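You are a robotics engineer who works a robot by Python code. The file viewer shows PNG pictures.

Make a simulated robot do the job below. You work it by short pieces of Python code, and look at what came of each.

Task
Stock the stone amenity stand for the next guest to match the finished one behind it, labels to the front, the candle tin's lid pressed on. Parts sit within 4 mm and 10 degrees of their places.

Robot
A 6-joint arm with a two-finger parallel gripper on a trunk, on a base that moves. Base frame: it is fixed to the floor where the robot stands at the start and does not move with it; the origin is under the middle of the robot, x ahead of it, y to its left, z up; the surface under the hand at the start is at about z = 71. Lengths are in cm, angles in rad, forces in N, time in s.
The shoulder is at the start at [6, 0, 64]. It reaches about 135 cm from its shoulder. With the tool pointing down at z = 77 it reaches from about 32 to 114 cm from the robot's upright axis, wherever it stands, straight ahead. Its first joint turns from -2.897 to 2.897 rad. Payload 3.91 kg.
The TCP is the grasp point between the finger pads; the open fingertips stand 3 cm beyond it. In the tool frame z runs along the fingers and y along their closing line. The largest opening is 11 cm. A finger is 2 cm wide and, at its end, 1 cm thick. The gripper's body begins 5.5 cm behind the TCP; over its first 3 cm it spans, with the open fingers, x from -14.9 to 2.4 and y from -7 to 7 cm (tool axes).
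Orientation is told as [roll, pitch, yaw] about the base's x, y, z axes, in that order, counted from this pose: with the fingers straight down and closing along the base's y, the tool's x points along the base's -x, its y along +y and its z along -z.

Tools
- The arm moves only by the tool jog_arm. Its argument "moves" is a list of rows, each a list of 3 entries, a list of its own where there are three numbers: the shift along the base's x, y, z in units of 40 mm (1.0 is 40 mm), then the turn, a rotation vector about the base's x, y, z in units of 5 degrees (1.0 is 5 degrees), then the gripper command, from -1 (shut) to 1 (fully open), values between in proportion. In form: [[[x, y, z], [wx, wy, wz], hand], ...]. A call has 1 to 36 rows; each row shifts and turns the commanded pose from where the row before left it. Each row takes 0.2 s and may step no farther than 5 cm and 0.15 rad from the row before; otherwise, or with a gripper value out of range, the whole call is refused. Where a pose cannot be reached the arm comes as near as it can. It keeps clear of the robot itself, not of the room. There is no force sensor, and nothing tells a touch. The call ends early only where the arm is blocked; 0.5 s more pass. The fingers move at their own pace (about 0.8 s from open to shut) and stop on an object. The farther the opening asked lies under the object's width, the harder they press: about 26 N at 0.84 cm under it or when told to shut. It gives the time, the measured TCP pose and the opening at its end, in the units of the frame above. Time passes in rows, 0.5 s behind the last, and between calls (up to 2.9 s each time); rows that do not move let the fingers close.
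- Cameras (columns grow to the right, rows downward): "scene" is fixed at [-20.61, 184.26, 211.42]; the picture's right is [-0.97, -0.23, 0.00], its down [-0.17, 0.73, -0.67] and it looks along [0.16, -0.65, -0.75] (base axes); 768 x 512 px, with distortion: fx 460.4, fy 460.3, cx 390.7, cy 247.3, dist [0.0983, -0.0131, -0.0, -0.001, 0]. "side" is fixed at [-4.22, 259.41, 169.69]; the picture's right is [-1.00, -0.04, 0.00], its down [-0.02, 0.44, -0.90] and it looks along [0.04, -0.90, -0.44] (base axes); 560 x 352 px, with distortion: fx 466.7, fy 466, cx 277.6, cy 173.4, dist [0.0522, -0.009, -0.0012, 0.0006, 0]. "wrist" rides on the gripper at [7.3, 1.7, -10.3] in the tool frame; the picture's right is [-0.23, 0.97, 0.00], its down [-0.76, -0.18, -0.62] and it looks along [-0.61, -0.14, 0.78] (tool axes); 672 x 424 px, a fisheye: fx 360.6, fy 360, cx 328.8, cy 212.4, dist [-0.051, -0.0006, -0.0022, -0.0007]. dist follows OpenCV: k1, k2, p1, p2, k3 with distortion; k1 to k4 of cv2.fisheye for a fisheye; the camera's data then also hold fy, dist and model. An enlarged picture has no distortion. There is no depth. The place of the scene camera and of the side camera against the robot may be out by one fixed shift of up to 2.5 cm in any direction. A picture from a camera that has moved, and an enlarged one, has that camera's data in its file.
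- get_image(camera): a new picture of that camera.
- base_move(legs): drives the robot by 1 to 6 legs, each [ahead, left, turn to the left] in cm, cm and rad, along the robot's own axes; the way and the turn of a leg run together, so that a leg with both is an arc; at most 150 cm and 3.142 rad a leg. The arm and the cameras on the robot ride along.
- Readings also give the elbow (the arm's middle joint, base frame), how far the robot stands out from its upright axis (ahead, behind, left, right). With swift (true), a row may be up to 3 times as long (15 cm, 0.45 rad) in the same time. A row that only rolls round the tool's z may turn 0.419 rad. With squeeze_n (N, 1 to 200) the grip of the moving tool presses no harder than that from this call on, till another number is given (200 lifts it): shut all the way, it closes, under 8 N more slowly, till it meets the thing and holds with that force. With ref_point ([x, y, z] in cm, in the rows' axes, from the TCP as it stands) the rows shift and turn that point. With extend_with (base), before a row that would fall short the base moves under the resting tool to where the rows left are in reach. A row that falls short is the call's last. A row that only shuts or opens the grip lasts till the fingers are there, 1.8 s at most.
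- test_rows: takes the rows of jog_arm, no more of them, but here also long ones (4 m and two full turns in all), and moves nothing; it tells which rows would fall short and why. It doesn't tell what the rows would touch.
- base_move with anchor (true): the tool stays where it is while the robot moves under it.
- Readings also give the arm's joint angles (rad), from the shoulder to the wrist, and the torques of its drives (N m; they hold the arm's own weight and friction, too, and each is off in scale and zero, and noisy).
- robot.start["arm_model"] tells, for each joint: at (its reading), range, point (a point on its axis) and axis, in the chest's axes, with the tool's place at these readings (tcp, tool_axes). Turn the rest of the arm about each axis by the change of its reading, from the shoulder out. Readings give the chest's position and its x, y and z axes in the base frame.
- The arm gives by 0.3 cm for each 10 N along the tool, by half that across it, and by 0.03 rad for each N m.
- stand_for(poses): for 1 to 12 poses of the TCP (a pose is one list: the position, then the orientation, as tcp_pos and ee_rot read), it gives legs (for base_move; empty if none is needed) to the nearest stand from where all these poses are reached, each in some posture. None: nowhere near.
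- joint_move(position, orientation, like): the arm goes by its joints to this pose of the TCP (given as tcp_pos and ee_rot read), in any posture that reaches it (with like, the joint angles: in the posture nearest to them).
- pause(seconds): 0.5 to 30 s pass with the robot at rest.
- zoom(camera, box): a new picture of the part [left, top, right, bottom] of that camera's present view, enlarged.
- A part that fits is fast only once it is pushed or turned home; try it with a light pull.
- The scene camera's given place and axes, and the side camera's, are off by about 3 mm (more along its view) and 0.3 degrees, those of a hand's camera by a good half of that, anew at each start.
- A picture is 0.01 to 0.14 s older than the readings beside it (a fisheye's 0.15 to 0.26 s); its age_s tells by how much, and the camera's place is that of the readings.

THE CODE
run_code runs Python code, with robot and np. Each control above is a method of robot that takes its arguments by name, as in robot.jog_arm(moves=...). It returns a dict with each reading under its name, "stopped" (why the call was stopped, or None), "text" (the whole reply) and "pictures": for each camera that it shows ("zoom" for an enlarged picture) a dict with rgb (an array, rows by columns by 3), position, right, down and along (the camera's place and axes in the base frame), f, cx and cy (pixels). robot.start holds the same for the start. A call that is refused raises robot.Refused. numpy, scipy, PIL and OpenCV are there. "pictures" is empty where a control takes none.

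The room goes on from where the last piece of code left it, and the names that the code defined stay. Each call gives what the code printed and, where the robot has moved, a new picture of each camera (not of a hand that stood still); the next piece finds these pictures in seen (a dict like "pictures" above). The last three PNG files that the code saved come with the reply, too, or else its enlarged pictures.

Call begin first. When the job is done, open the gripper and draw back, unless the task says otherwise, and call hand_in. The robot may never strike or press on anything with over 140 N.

Request:
begin()

```text
The code runs in /workdir/runs/start0.
clock: 0.0
tcp_pos: [51.41, -23.58, 103.1]
ee_rot: [0.0, 0.003, 0.0]
grip_width: 11.0
joint angles: [0.478, -0.145, 0.0, 1.791, 0.0, 1.494, -0.478]
joint torques: [-0.24, -16.3, 0.21, -18.24, 0.05, -0.34, -0.03]
elbow: [2.57, 1.97, 123.24]
robot x, y, heading: [0.22, 0.23, -0.002]
stands out: [66.6, 30.5, 30.5, 30.5]
chest position: [6.16, 0.01, 63.97]
chest axes: [[1.0, 0.0, -0.0022], [0.0, 1.0, 0.0006], [0.0022, -0.0006, 1.0]]
at 0 s; pictures: scene, wrist, side
```

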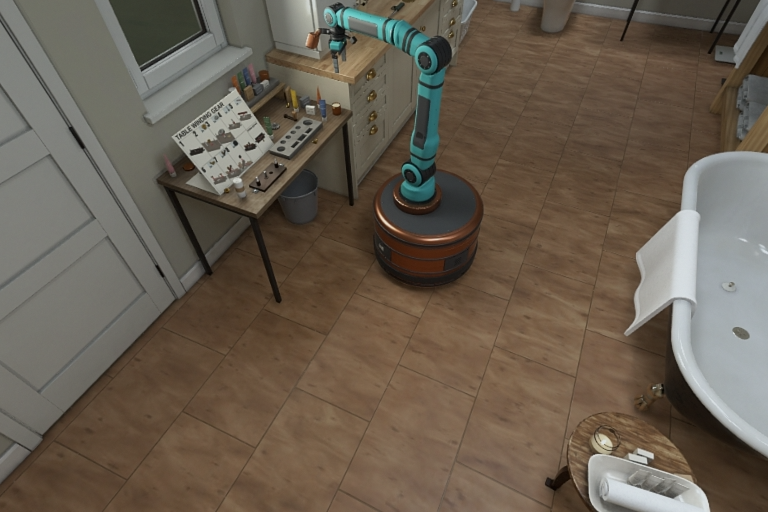

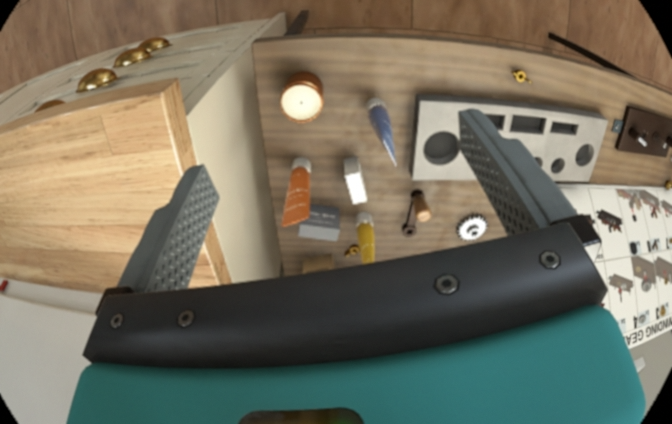

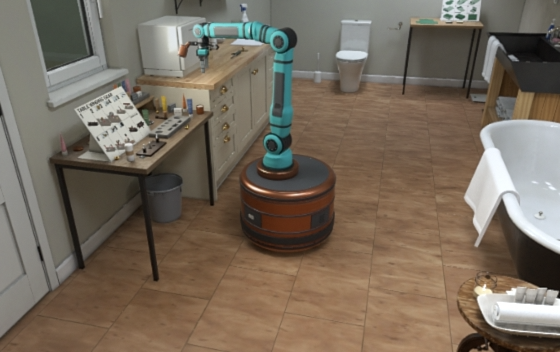

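```python
import cv2, numpy as np, json
from PIL import Image
print(robot.start.keys())
print(robot.start['arm_model'])
for k,v in robot.start['pictures'].items():
    print(k,{a:(b if a!='rgb' else b.shape) for a,b in v.items()})
r=robot.zoom(camera='scene',box=[200,50,360,210]); Image.fromarray(r['pictures']['zoom']['rgb']).save('z1.png'); print(r['text'])
r=robot.zoom(camera='side',box=[110,75,220,170]); Image.fromarray(r['pictures']['zoom']['rgb']).save('z2.png')
r=robot.zoom(camera='wrist',box=[240,40,660,300]); Image.fromarray(r['pictures']['zoom']['rgb']).save('z3.png')
print({a:(b if a!='rgb' else b.shape) for a,b in r['pictures']['zoom'].items()})
```

```text
dict_keys(['stopped', 'text', 'clock', 'tcp_pos', 'ee_rot', 'grip_width', 'joint angles', 'joint torques', 'elbow', 'robot x, y, heading', 'stands out', 'chest position', 'chest axes', 'pictures', 'arm_model'])
{'at': [0.47752, -0.14486, 0.0, 1.79071, 0.00052, 1.49453, -0.47752], 'range': [[-2.86234, 2.86234], [-1.46608, 2.05949], [0.0, 0.0], [0.03491, 2.56563], [-2.86234, 2.86234], [-2.00713, 2.00713], [-3.00197, 3.00197]], 'point': [[-0.11, 0.03, -14.93], [-0.14, 0.04, 0.07], [-2.46, 1.23, 17.66], [-3.8, 1.91, 59.38], [12.01, -6.28, 62.72], [44.97, -23.33, 60.01], [44.99, -23.33, 53.01]], 'axis': [[0.0022, -0.0006, -1.0], [0.4596, 0.8881, 0.0004], [0.0, 0.0, 0.0], [0.4596, 0.8881, 0.0004], [0.8858, -0.4583, -0.0729], [0.4596, 0.8881, 0.0009], [0.0034, -0.0007, -1.0]], 'slides': [False, False, False, False, False, False, False], 'tcp': [45.04, -23.34, 39.51], 'tool_axes': [[-1.0, 0.0, -0.0034], [0.0, 1.0, -0.0007], [0.0034, -0.0007, -1.0]]}
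scene {'position': array([-20.61, 184.26, 211.42]), 'right': array([-0.9722, -0.2342,  0.    ]), 'down': array([-0.1747,  0.7254, -0.6658]), 'along': array([ 0.1559, -0.6473, -0.7461]), 'f': 460.4, 'cx': 390.7, 'cy': 247.3, 'fy': 460.3, 'dist': array([ 0.0983, -0.0131, -0.    , -0.001 ,  0.    ]), 'model': 'radial', 'age_s': 0.038, 'rgb': (512, 768, 3)}
wrist {'position': array([ 44.44, -21.9 , 113.47]), 'right': array([ 2.277e-01,  9.737e-01, -3.000e-04]), 'down': array([ 0.7618, -0.178 ,  0.6228]), 'along': array([ 0.6064, -0.1421, -0.7824]), 'f': 360.6, 'cx': 328.8, 'cy': 212.4, 'fy': 360.0, 'dist': array([-0.051 , -0.0006, -0.0022, -0.0007]), 'model': 'fisheye', 'age_s': 0.216, 'rgb': (424, 672, 3)}
side {'position': array([ -4.22, 259.41, 169.69]), 'right': array([-0.9991, -0.0428,  0.    ]), 'down': array([-0.0189,  0.4418, -0.8969]), 'along': array([ 0.0384, -0.8961, -0.4422]), 'f': 466.7, 'cx': 277.6, 'cy': 173.4, 'fy': 466.0, 'dist': array([ 0.0522, -0.009 , -0.0012,  0.0006,  0.    ]), 'model': 'radial', 'age_s': 0.047, 'rgb': (352, 560, 3)}
3.26 times; it has an f, cx and cy of its own
{'position': array([ 44.44, -21.9 , 113.47]), 'right': array([ 2.277e-01,  9.737e-01, -3.000e-04]), 'down': array([ 0.7618, -0.178 ,  0.6228]), 'along': array([ 0.6064, -0.1421, -0.7824]), 'f': 322.8, 'cx': 89.7, 'cy': 422.4, 'age_s': 0.216, 'rgb': (672, 672, 3)}
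at 0 s; pictures: z1.png, z2.png, z3.png
```

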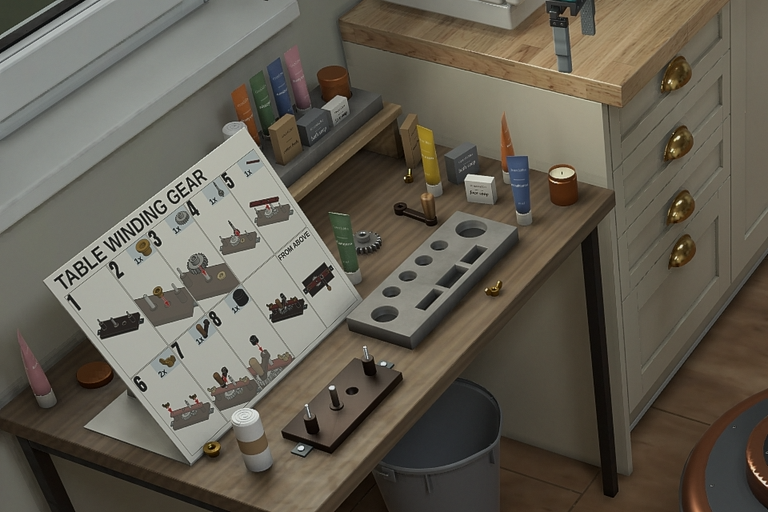

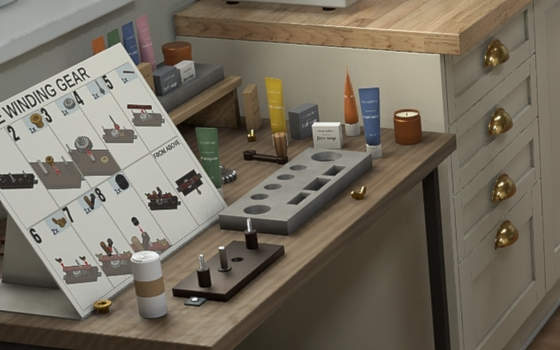

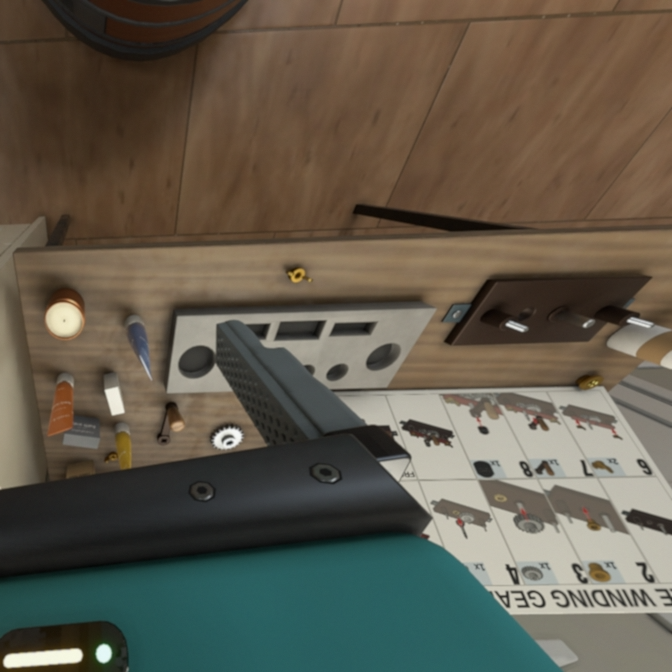

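```python
def Z(cam,box,name,up=1):
    r=robot.zoom(camera=cam,box=box); p=r['pictures']['zoom']
    im=Image.fromarray(p['rgb'])
    if up!=1: im=im.resize((int(im.width*up),int(im.height*up)),Image.LANCZOS)
    im.save(name); return p
zs1=Z('scene',[220,55,290,110],'z1.png',1.5)
zs2=Z('scene',[270,80,350,140],'z2.png',1.5)
zs3=Z('side',[160,15,240,85],'z3.png',1.5)
```

```text
at 0 s; pictures: z1.png, z2.png, z3.png
```

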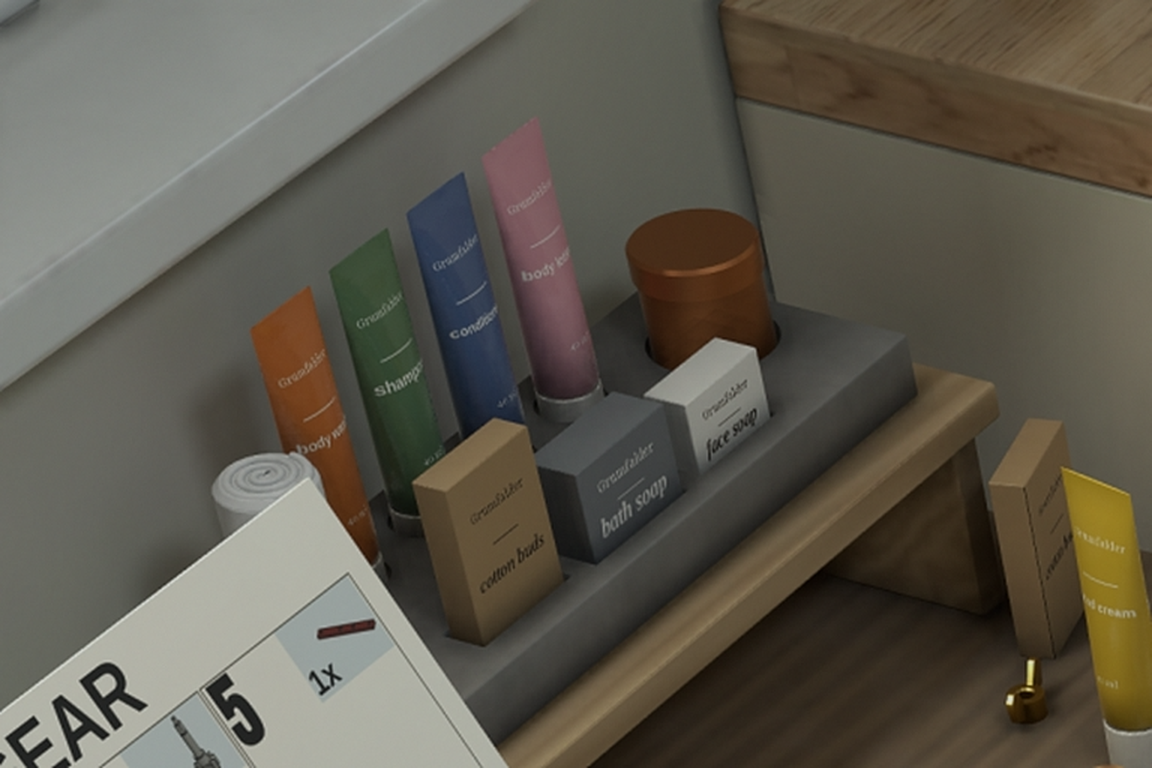

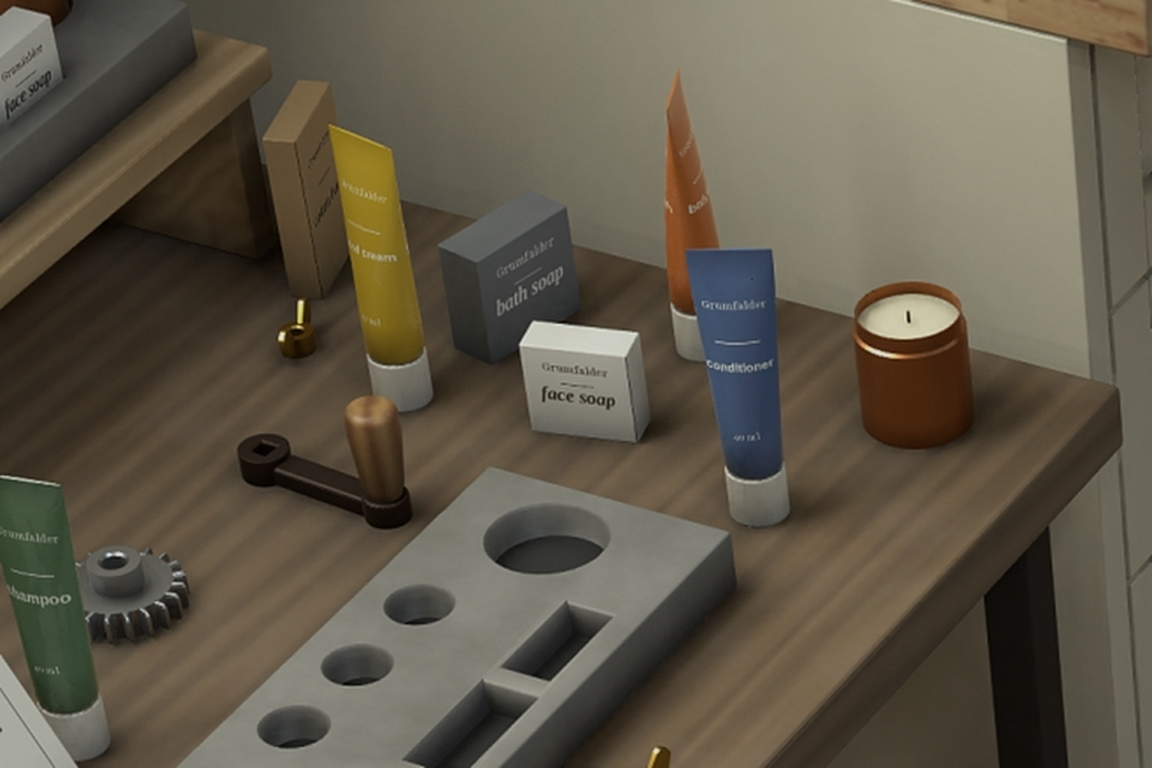

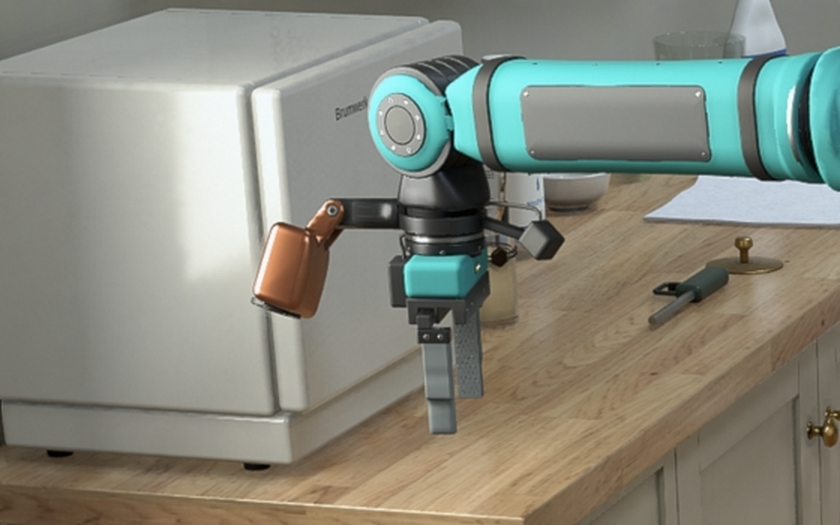

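```python
zs4=Z('scene',[150,125,250,200],'z1.png',1.5)
zs5=Z('scene',[215,145,295,205],'z2.png',1.5)
zs6=Z('scene',[255,105,335,165],'z3.png',1.5)
```

```text
at 0 s; pictures: z1.png, z2.png, z3.png
```

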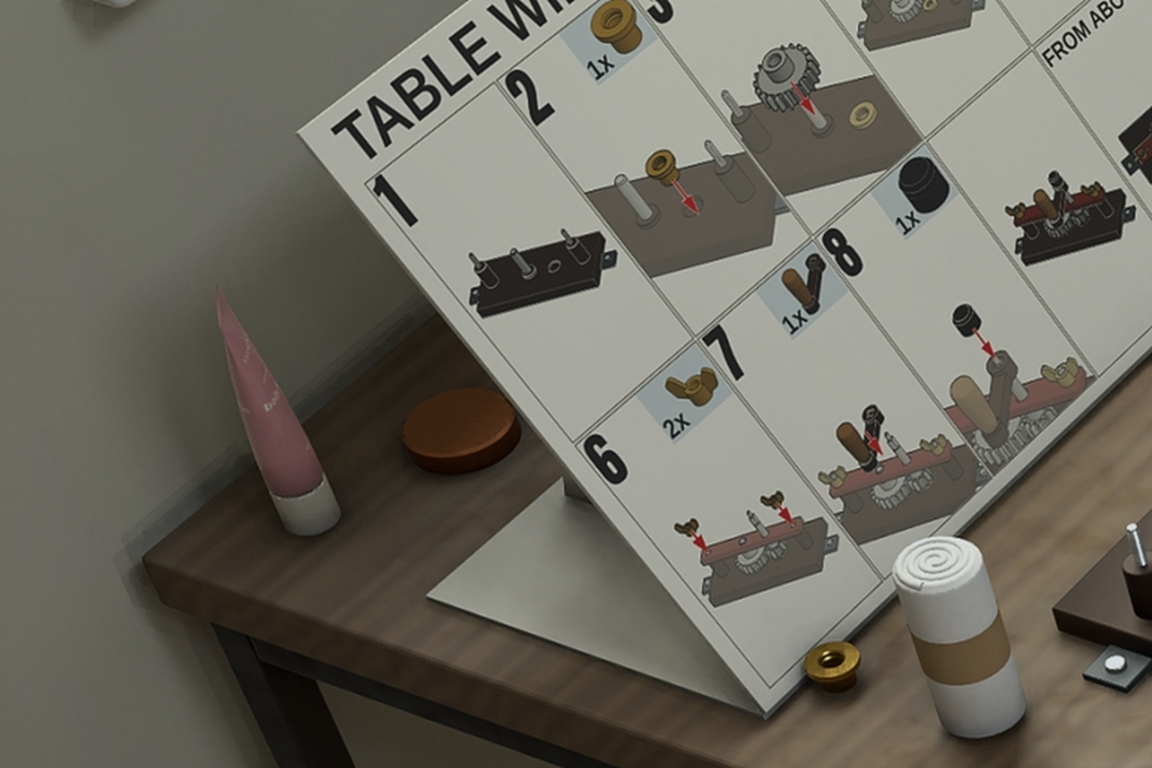

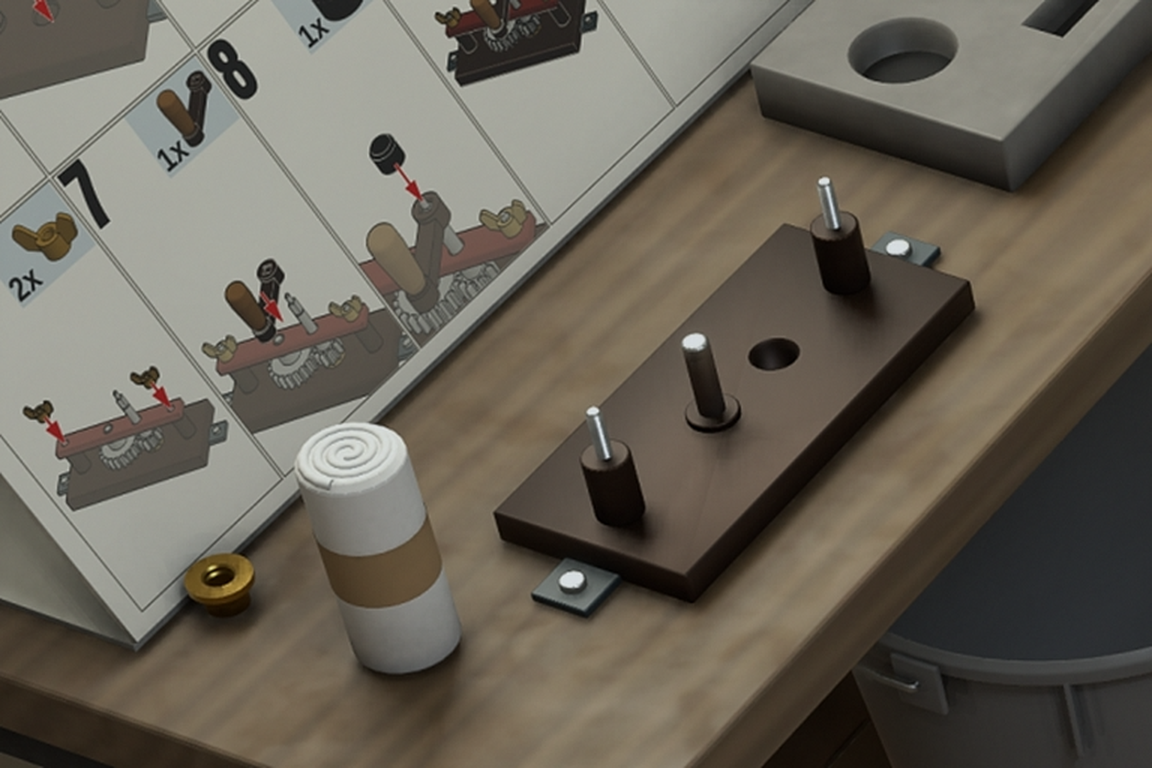

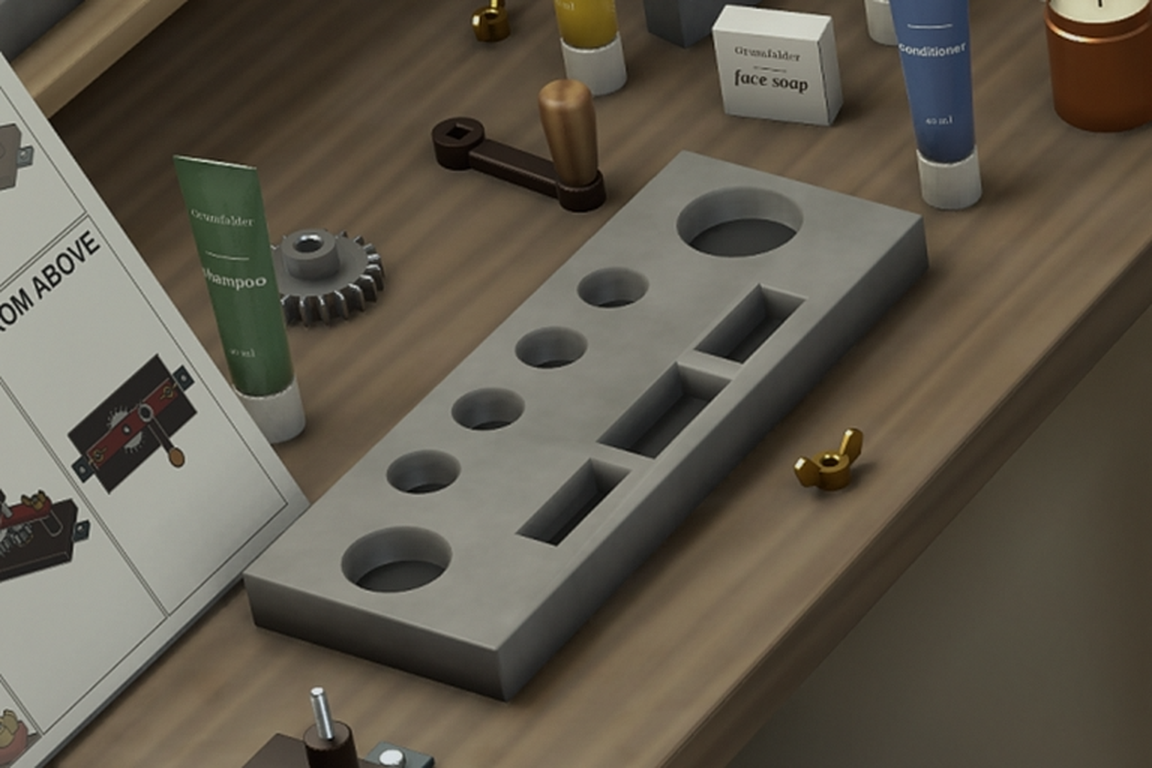

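```python
from scipy.spatial.transform import Rotation as Rot
from scipy.optimize import least_squares
np.set_printoptions(precision=2,suppress=True,linewidth=150)
def camR(p):
    M=np.array([p['right'],p['down'],p['along']],float)
    U,_,Vt=np.linalg.svd(M); return U@Vt
def Kmat(p): return np.array([[p['f'],0,p['cx']],[0,p.get('fy',p['f']),p['cy']],[0,0,1.]])
def ray(p,uv):
    uv=np.array(uv,float).reshape(1,1,2)
    m=p.get('model')
    if m=='fisheye': n=cv2.fisheye.undistortPoints(uv,Kmat(p),np.array(p['dist'],float)).ravel()
    elif m=='radial': n=cv2.undistortPoints(uv,Kmat(p),np.array(p['dist'],float)).ravel()
    else: n=np.array([(uv[0,0,0]-p['cx'])/p['f'],(uv[0,0,1]-p['cy'])/p['f']])
    d=camR(p).T@np.array([n[0],n[1],1.]); return np.array(p['position'],float),d/np.linalg.norm(d)
def onz(p,uv,z):
    o,d=ray(p,uv); return o+d*(z-o[2])/d[2]
def proj(p,P):
    P=np.atleast_2d(np.array(P,float)); c=(P-p['position'])@camR(p).T
    m=p.get('model')
    if m=='fisheye':
        r=np.hypot(c[:,0],c[:,1]); th=np.arctan2(r,c[:,2]); k=p['dist']
        td=th*(1+k[0]*th**2+k[1]*th**4+k[2]*th**6+k[3]*th**8); s=td/np.maximum(r,1e-9)
        return np.c_[p['f']*c[:,0]*s+p['cx'],p['fy']*c[:,1]*s+p['cy']]
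    if m=='radial':
        return cv2.projectPoints(c,np.zeros(3),np.zeros(3),Kmat(p),np.array(p['dist'],float))[0].reshape(-1,2)
    return np.c_[p['f']*c[:,0]/c[:,2]+p['cx'],p['f']*c[:,1]/c[:,2]+p['cy']]
def tri(obs):
    A=np.zeros((3,3));b=np.zeros(3); rs=[]
    for p,uv in obs:
        o,d=ray(p,uv); M=np.eye(3)-np.outer(d,d); A+=M; b+=M@o; rs.append((o,M))
    X=np.linalg.solve(A,b); return X,[round(float(np.linalg.norm(M@(X-o))),2) for o,M in rs]
u=lambda a,b:(np.array([a,b])+.5)/1.5-.5
for n,p,uv,z in [('pink',zs4,u(309,512),71),('lid',zs4,u(460,423),72.5),('towel',zs5,u(408,640),71),('tblBL',zs4,u(143,560),71),('tblFR',zs2,u(1118,388),71),
  ('green',zs6,u(273,424),71),('blue',zs2,u(759,505),71),('tin',zs2,u(917,413),71),('orange',zs2,u(700,345),71),('yellow',zs2,u(402,393),71),
  ('face a',zs2,u(531,432),71),('face b',zs2,u(637,443),71),('bath a',zs2,u(491,362),71),('bath b',zs2,u(580,308),71),('buds',zs2,u(324,296),71),
  ('stand FL',zs6,u(505,701),71),('stand BL',zs6,u(255,625),71),('stand FR',zs6,u(929,266),71),('sign FL',zs4,u(766,716),71),('sign FR',zs6,u(309,507),71),('signbase',zs4,u(427,597),71)]:
    print(n,onz(p,uv,z))
S0=robot.start['pictures']
for n,a,b in [('signTL',(172,136),(71,113)),('signTR',(234,88),(121,87)),('counter',(355,77),(213,86)),('sill R',(252,47),(128,69)),('sill L',(146,116),(47,101))]:
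    print(n,tri([(S0['scene'],a),(S0['side'],b)]))
```

```text
pink [117.06  42.25  71.  ]
lid [112.2   36.37  72.5 ]
towel [80.99 47.51 71.  ]
tblBL [122.59  47.07  71.  ]
tblFR [ 52.69 -30.31  71.  ]
green [85.58  3.99 71.  ]
blue [ 64.69 -18.3   71.  ]
tin [ 60.43 -26.46  71.  ]
orange [ 71.15 -29.32  71.  ]
yellow [ 82.25 -22.79  71.  ]
face a [ 75.86 -21.25  71.  ]
face b [ 71.21 -21.51  71.  ]
bath a [ 79.42 -25.95  71.  ]
bath b [ 77.19 -30.89  71.  ]
buds [ 88.35 -29.2   71.  ]
stand FL [69.86 18.57 71.  ]
stand BL [81.  16.4 71. ]
stand FR [ 63.68 -12.66  71.  ]
sign FL [90.12 50.09 71.  ]
sign FR [81.98  8.83 71.  ]
signbase [108.72  46.36  71.  ]
signTL (array([106.87,  43.71,  94.44]), [0.62, 0.62])
signTR (array([94.76,  7.91, 98.05]), [1.34, 1.34])
counter (array([ 51.45, -37.41,  86.31]), [0.89, 0.89])
sill R (array([103.24, -30.4 ,  98.52]), [1.11, 1.11])
sill L (array([120.03,  38.57,  98.55]), [0.45, 0.45])
at 0 s; pictures: none, as the robot has not moved
```

```python
R0=np.diag([-1.,1,-1])
TH=np.radians(-11.2)
def RT(): return Rot.from_euler('z',TH).as_matrix()
def W(a,b,z): return RT()@np.array([a,b,z],float)
def T(P): return np.array(P,float)@RT()
def Rof(e): return Rot.from_euler('xyz',e).as_matrix()@R0
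def eul(R): return Rot.from_matrix(R@R0.T).as_euler('xyz')
def Rz(d): return Rot.from_euler('z',d,degrees=True).as_matrix()
def Ry(d): return Rot.from_euler('y',d,degrees=True).as_matrix()
def Rx(d): return Rot.from_euler('x',d,degrees=True).as_matrix()
def ori(yaw,tilt=0):
    # yaw: deg in the table frame (0: copper housing points to the wall); tilt>0: fingers swing toward the housing's side (housing goes up)
    return RT()@Rz(yaw)@Ry(-tilt)@R0
st={'r':robot.start,'g':1.0}
def cur(): r=st['r']; return np.array(r['tcp_pos'],float),Rof(r['ee_rot'])
def show():
    r=st['r']; P,R=cur()
    print('t',r['clock'],'tcp',P,'T',T(P),'rot',np.degrees(eul(RT().T@R)),'grip',r['grip_width'],'stop',r['stopped'],'q',r['joint angles'])
def mkrows(P0,Ra,P1,Rb,g,step=3.0,astep=0.12,ease=True):
    dP=np.array(P1,float)-P0; rv=Rot.from_matrix(Rb@Ra.T).as_rotvec()
    n=int(max(1,np.ceil(np.linalg.norm(dP)/step),np.ceil(np.linalg.norm(rv)/astep)))
    w=np.ones(n)
    if ease and n>=2: w=np.r_[0.5,np.ones(n-1),0.5]
    w=w/w.sum()
    return [[(dP*k/4).tolist(),(np.degrees(rv)*k/5).tolist(),float(g)] for k in w]
def jog(rows,**kw):
    for i in range(0,len(rows),36):
        r=robot.jog_arm(moves=rows[i:i+36],**kw); st['r']=r
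        if r['stopped']: print('STOPPED',r['stopped'],r['text']); raise RuntimeError('stopped')
    return r
def go(P,R=None,step=3.0,astep=0.12,quiet=False,**kw):
    P0,Ra=cur(); R=Ra if R is None else R
    r=jog(mkrows(P0,Ra,P,R,st['g'],step,astep),**kw)
    if not quiet: show()
    return r
views={}
def snap(name,save=None):
    p=robot.get_image(camera='wrist')['pictures']['wrist']; P,R=cur(); p=dict(p); p['P']=P; p['R']=R; views[name]=p
    if save: Image.fromarray(p['rgb'][::-1,::-1]).resize((1344,848),Image.LANCZOS).save(save)
    return p
r=go(W(62,5,103),ori(0)); print(r['text']); print(r['pictures'].keys())
```

```text
t 2.9 tcp [ 61.81  -7.   103.16] T [ 61.99   5.14 103.16] rot [ 0.   -0.29  0.26] grip 11.0 stop None q [0.126, -0.063, 0.0, 1.71, 0.0, 1.485, 0.065]
clock: 2.9
tcp_pos: [61.81, -7.0, 103.16]
ee_rot: [0.0, -0.005, -0.191]
grip_width: 11.0
joint angles: [0.126, -0.063, 0.0, 1.71, 0.0, 1.485, 0.065]
joint torques: [0.37, -21.22, 0.36, -18.79, 0.0, -0.33, -0.01]
elbow: [7.15, -0.24, 123.46]
joints allow a turn about the tool's z of: [2.793, -2.967]
robot x, y, heading: [0.22, 0.23, -0.002]
stands out: [77.6, 30.5, 30.5, 30.5]
chest position: [6.19, 0.04, 63.97]
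chest axes: [[1.0, 0.0, -0.0027], [0.0, 1.0, 0.0002], [0.0027, -0.0002, 1.0]]
dict_keys([])
at 3 s; pictures: scene, wrist, side
```

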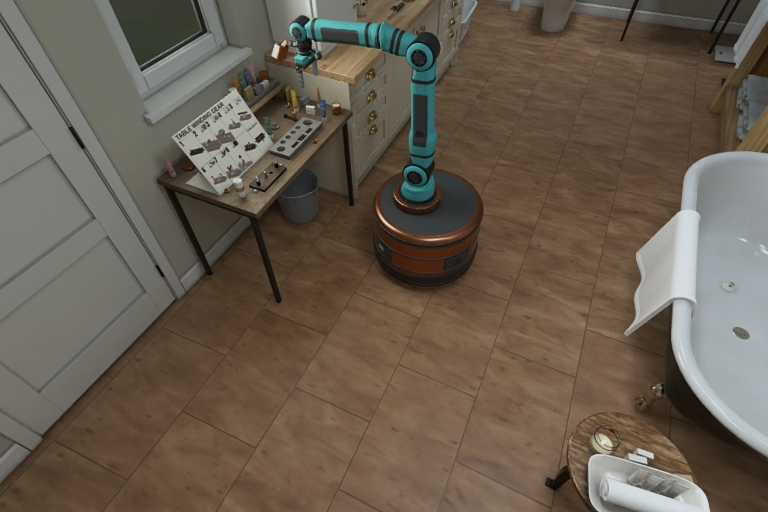

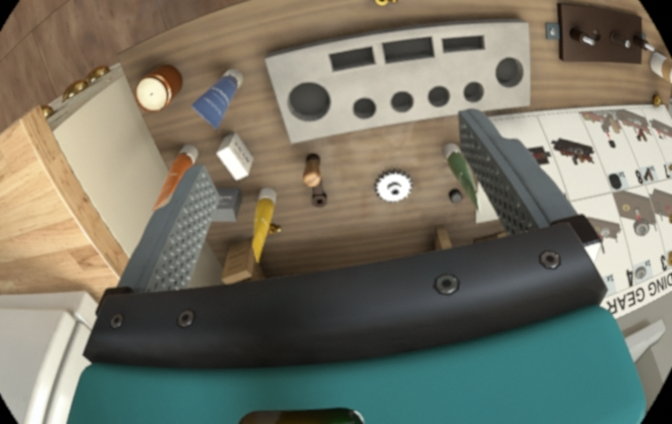

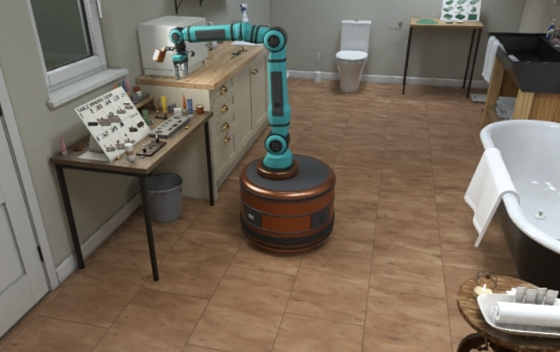

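```python
st['cP']=W(62,5,103); st['cR']=ori(0); LOG=[]
def go(P,R=None,step=3.0,astep=0.12,quiet=False,**kw):
    R=st['cR'] if R is None else R
    r=jog(mkrows(st['cP'],st['cR'],P,R,st['g'],step,astep),**kw)
    st['cP']=np.array(P,float); st['cR']=R
    Pm,Rm=cur(); LOG.append((st['cP'].copy(),R.copy(),Pm,Rm))
    if not quiet: show(); print('   err',Pm-st['cP'],np.degrees(Rot.from_matrix(Rm@R.T).as_rotvec()))
    return r
def WZ(box,name=None,save=None):
    p=dict(robot.zoom(camera='wrist',box=[int(v) for v in box])['pictures']['zoom']); P,R=cur(); p['P']=P; p['R']=R; p['cP']=st['cP'].copy(); p['cR']=st['cR'].copy()
    if name: views[name]=p
    if save: Image.fromarray(p['rgb']).save(save)
    return p
snap('A')
for nm,bx in [('A1',[255,20,395,160]),('A2',[395,0,535,140]),('A3',[120,40,280,200])]:
    p=WZ(bx,nm,nm+'.png'); print(p['f'],p['cx'],p['cy'],p['rgb'].shape,p['position'],p['along'])
```

```text
1433.9 353.8 882.0 (672, 672, 3) [ 55.04  -3.97 113.38] [ 0.57 -0.26 -0.78]
1086.8 -201.4 896.7 (672, 672, 3) [ 55.04  -3.97 113.38] [ 0.57 -0.26 -0.78]
1084.4 819.6 693.6 (672, 672, 3) [ 55.04  -3.97 113.38] [ 0.57 -0.26 -0.78]
at 3 s; pictures: A1.png, A2.png, A3.png
```

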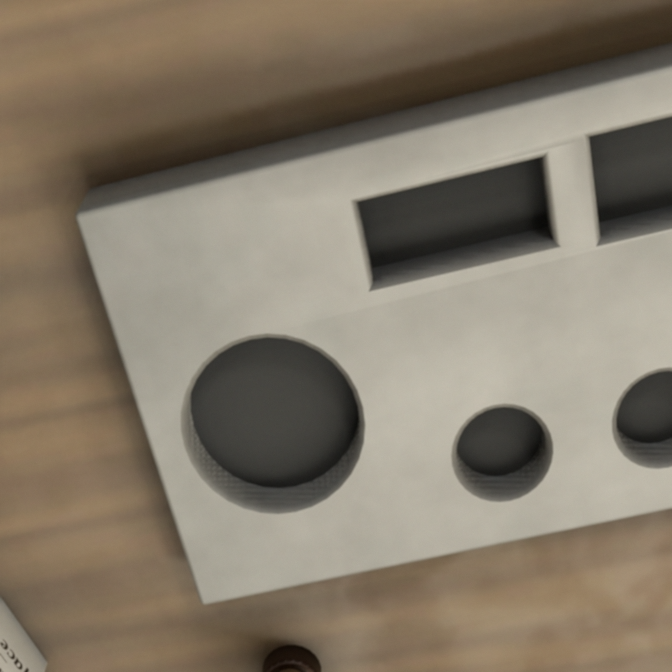

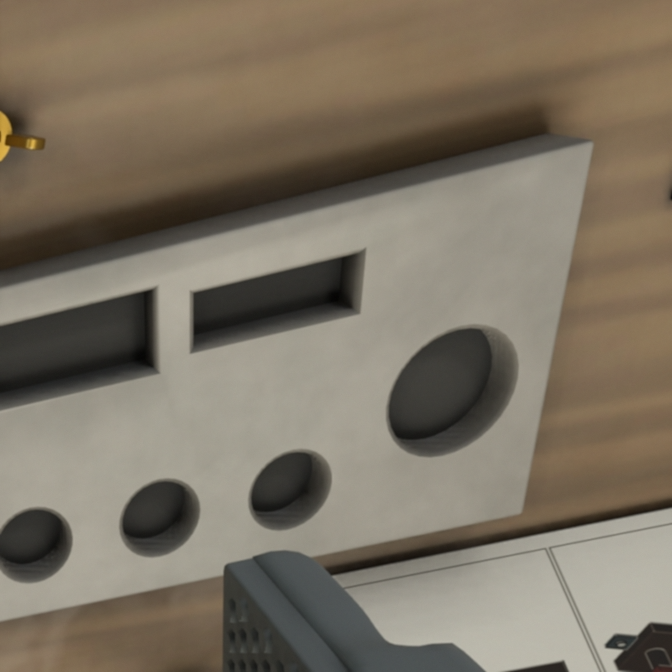

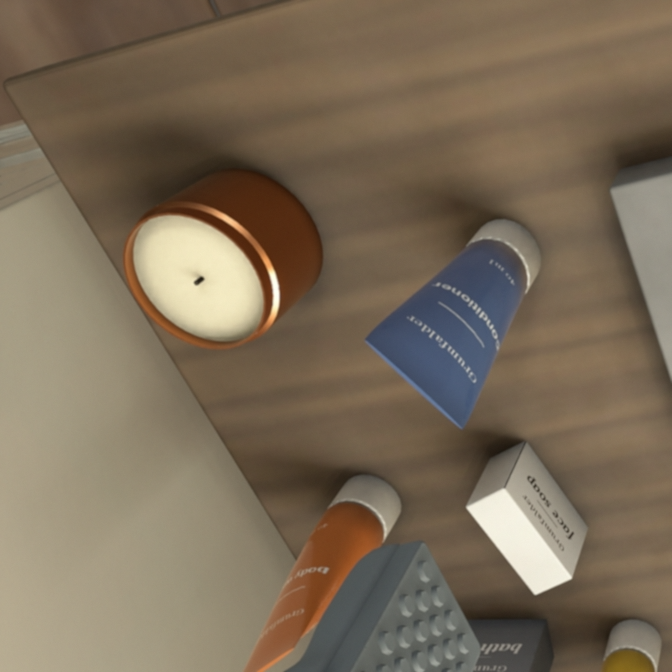

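```python
def wristcam():
    p=dict(S0['wrist']); P,R=cur()
    Rs=Rof(robot.start['ee_rot']); Ps=np.array(robot.start['tcp_pos'])
    p['position']=P+R@Rs.T@(S0['wrist']['position']-Ps)
    for k in ('right','down','along'): p[k]=R@Rs.T@S0['wrist'][k]
    return p
def WZat(Pt,half,name=None,save=None):
    # Pt in table frame; half: half size in cm
    p=wristcam(); X=W(*Pt); uv=proj(p,X)[0]; h=max(20,half/np.linalg.norm(X-p['position'])*360)
    bx=[max(0,uv[0]-h),max(0,uv[1]-h),min(672,uv[0]+h),min(424,uv[1]+h)]
    if bx[2]-bx[0]<20 or bx[3]-bx[1]<20: print('out of view',name,uv); return None
    return WZ(bx,name,save)
def standviews(tag):
    snap(tag)
    for i,b in enumerate([5,15.5,26]): WZat((70.5,b,73.5),8,f'{tag}s{i}')
standviews('A')
go(W(60,12,92),ori(0)); standviews('B')
go(W(68,2,96),ori(90)); standviews('C')
go(W(66,15,98),ori(0))
go(W(70,28,96),ori(-90)); standviews('D')
def sheet(names,fn,cols=3,sz=448,rot=False):
    ims=[Image.fromarray(views[n]['rgb'][::-1,::-1] if rot else views[n]['rgb']).resize((sz,sz),Image.LANCZOS) for n in names if n in views]
    rows=(len(ims)+cols-1)//cols; S=Image.new('RGB',(cols*sz,rows*sz))
    for i,m in enumerate(ims): S.paste(m,((i%cols)*sz,(i//cols)*sz))
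    S.save(fn)
sheet([f'{t}s{i}' for t in 'BCD' for i in range(3)],'s.png')
```

```text
t 4.6 tcp [61.23  0.4  92.23] T [59.99 12.29 92.23] rot [-0.11 -0.29 -0.09] grip 11.0 stop None q [-0.005, -0.063, 0.0, 1.911, -0.003, 1.286, 0.204]
   err [0.04 0.28 0.23] [-0.17 -0.26 -0.09]
t 8.1 tcp [ 67.04 -11.06  96.2 ] T [67.91  2.17 96.2 ] rot [ 0.06 -0.23 90.04] grip 11.0 stop None q [0.182, 0.042, 0.0, 1.724, 0.005, 1.375, -1.557]
   err [-0.05  0.19  0.2 ] [0.24 0.01 0.04]
t 11.6 tcp [67.64  2.08 98.19] T [65.95 15.18 98.19] rot [ 0.06  0.23 -0.03] grip 11.0 stop None q [-0.033, 0.033, 0.0, 1.695, 0.002, 1.412, 0.229]
   err [-0.02  0.19  0.19] [ 0.1   0.21 -0.03]
t 15.2 tcp [74.16 14.17 96.38] T [70.   28.3  96.38] rot [  0.11  -0.34 -90.04] grip 11.0 stop None q [-0.208, 0.166, 0.0, 1.573, -0.005, 1.4, 1.974]
   err [0.05 0.3  0.38] [-0.36 -0.05 -0.04]
at 15 s; pictures: scene, wrist, side, s.png
```

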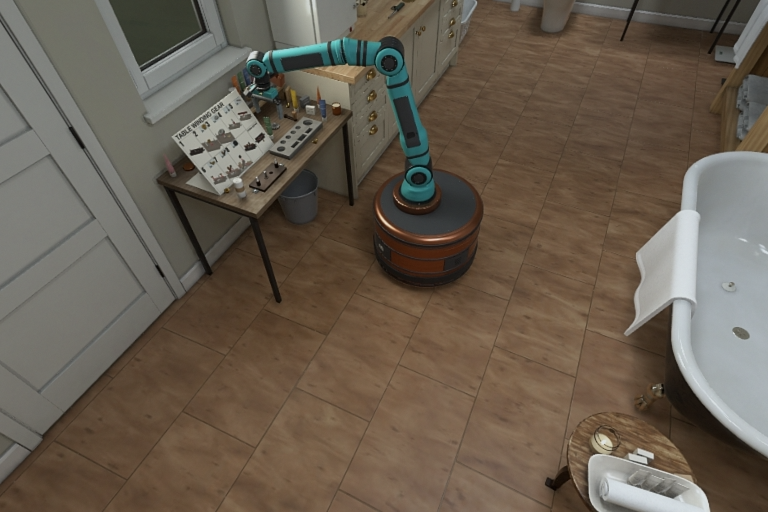

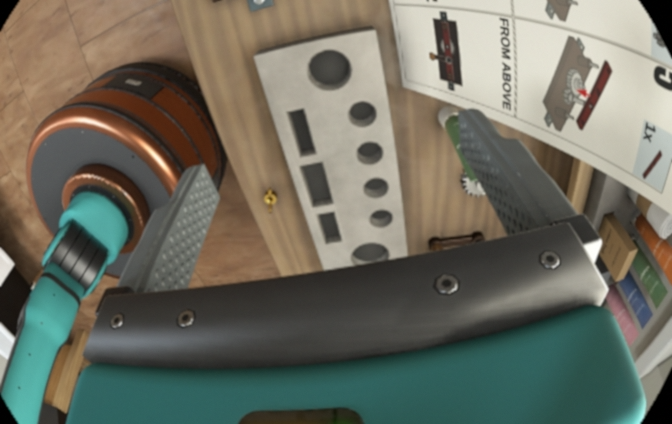

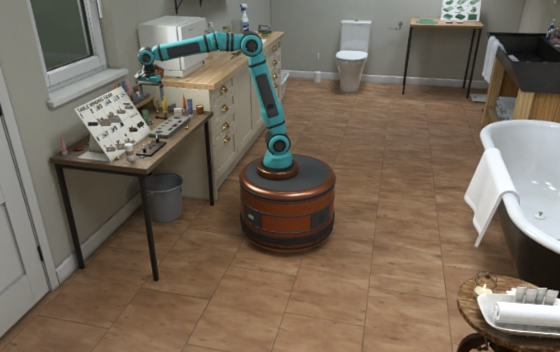

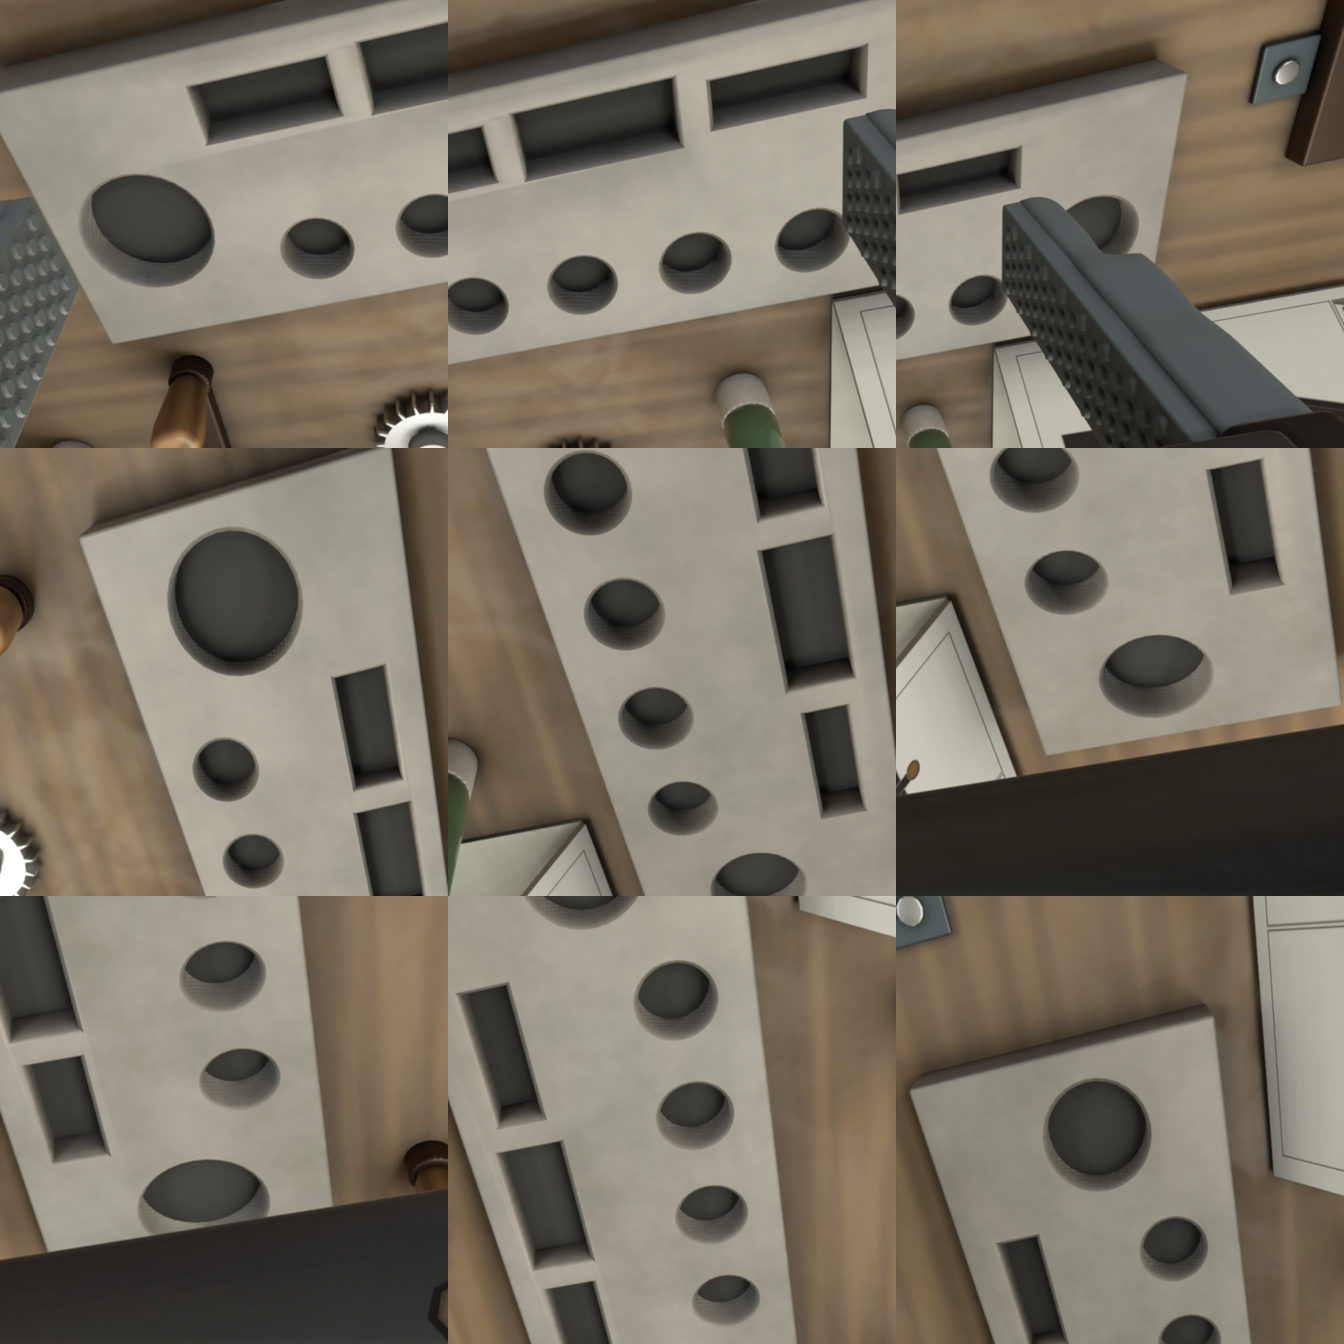

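```python
s=lambda x,y:((np.array([x%448,y%448])+.5)*1.5-.5)
V=views
for n,obs in [('BR corner',[(V['A1'],(204,603)),(V['Bs0'],s(112,343)),(V['Cs0'],s(80,538))]),
 ('FL corner',[(V['A2'],(592,143)),(V['Bs2'],s(1186,72)),(V['Ds2'],s(910,1090))]),
 ('BL corner',[(V['A2'],(523,513)),(V['Cs2'],s(1048,754)),(V['Ds2'],s(1213,1017))]),
 ('slot1 fr',[(V['A1'],(354,200)),(V['Bs0'],s(188,87)),(V['Cs0'],s(386,664)),(V['Ds0'],s(52,1162))])]:
    X,e=tri(obs); print(n,X,T(X),e)
def ortho(p,a0,a1,b0,b1,z,sc=30):
    # picture: up = +a (away), left = +b
    aa=a1-(np.arange(int((a1-a0)*sc))+.5)/sc; bb=b1-(np.arange(int((b1-b0)*sc))+.5)/sc
    A,B=np.meshgrid(aa,bb,indexing='ij'); X=np.c_[A.ravel(),B.ravel(),np.full(A.size,z)]@RT().T
    uv=proj(p,X).astype(np.float32)
    return cv2.remap(p['rgb'],uv[:,0].reshape(A.shape),uv[:,1].reshape(A.shape),cv2.INTER_LINEAR)
def mosaic(ps,*a,**k):
    out=None
    for p in ps:
        o=ortho(p,*a,**k)
        if out is None: out=o
        else: m=out.min(2)<1; out[m]=o[m]
    return out
def grid(im,a0,a1,b0,b1,sc=30,st_=2):
    im=np.ascontiguousarray(im)
    for a in range(int(np.ceil(a0)),int(a1)+1):
        if a%st_==0: y=int((a1-a)*sc); cv2.line(im,(0,y),(12,y),(255,255,0),1); cv2.putText(im,str(a),(14,y+4),0,0.4,(255,255,0),1)
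    for b in range(int(np.ceil(b0)),int(b1)+1):
        if b%st_==0: x=int((b1-b)*sc); cv2.line(im,(x,0),(x,10),(255,255,0),1); cv2.putText(im,str(b),(x-8,22),0,0.4,(255,255,0),1)
    return im
ims=[grid(mosaic([V[f'{t}s{i}'] for i in (1,0,2)],63,78,-3,34,73.5),63,78,-3,34) for t in 'ACD']
Image.fromarray(np.vstack(ims)).save('s.png')
```

```text
BR corner [ 72.77 -16.87  72.71] [74.66 -2.41 72.71] [0.12, 0.08, 0.05]
FL corner [67.56 16.91 73.27] [62.99 29.71 73.27] [0.04, 0.19, 0.21]
BL corner [78.69 14.51 73.54] [74.37 29.52 73.54] [0.09, 0.34, 0.31]
slot1 fr [63.84 -7.79 73.14] [64.14  4.76 73.14] [0.04, 0.29, 0.14, 0.15]
at 15 s; pictures: s.png
```

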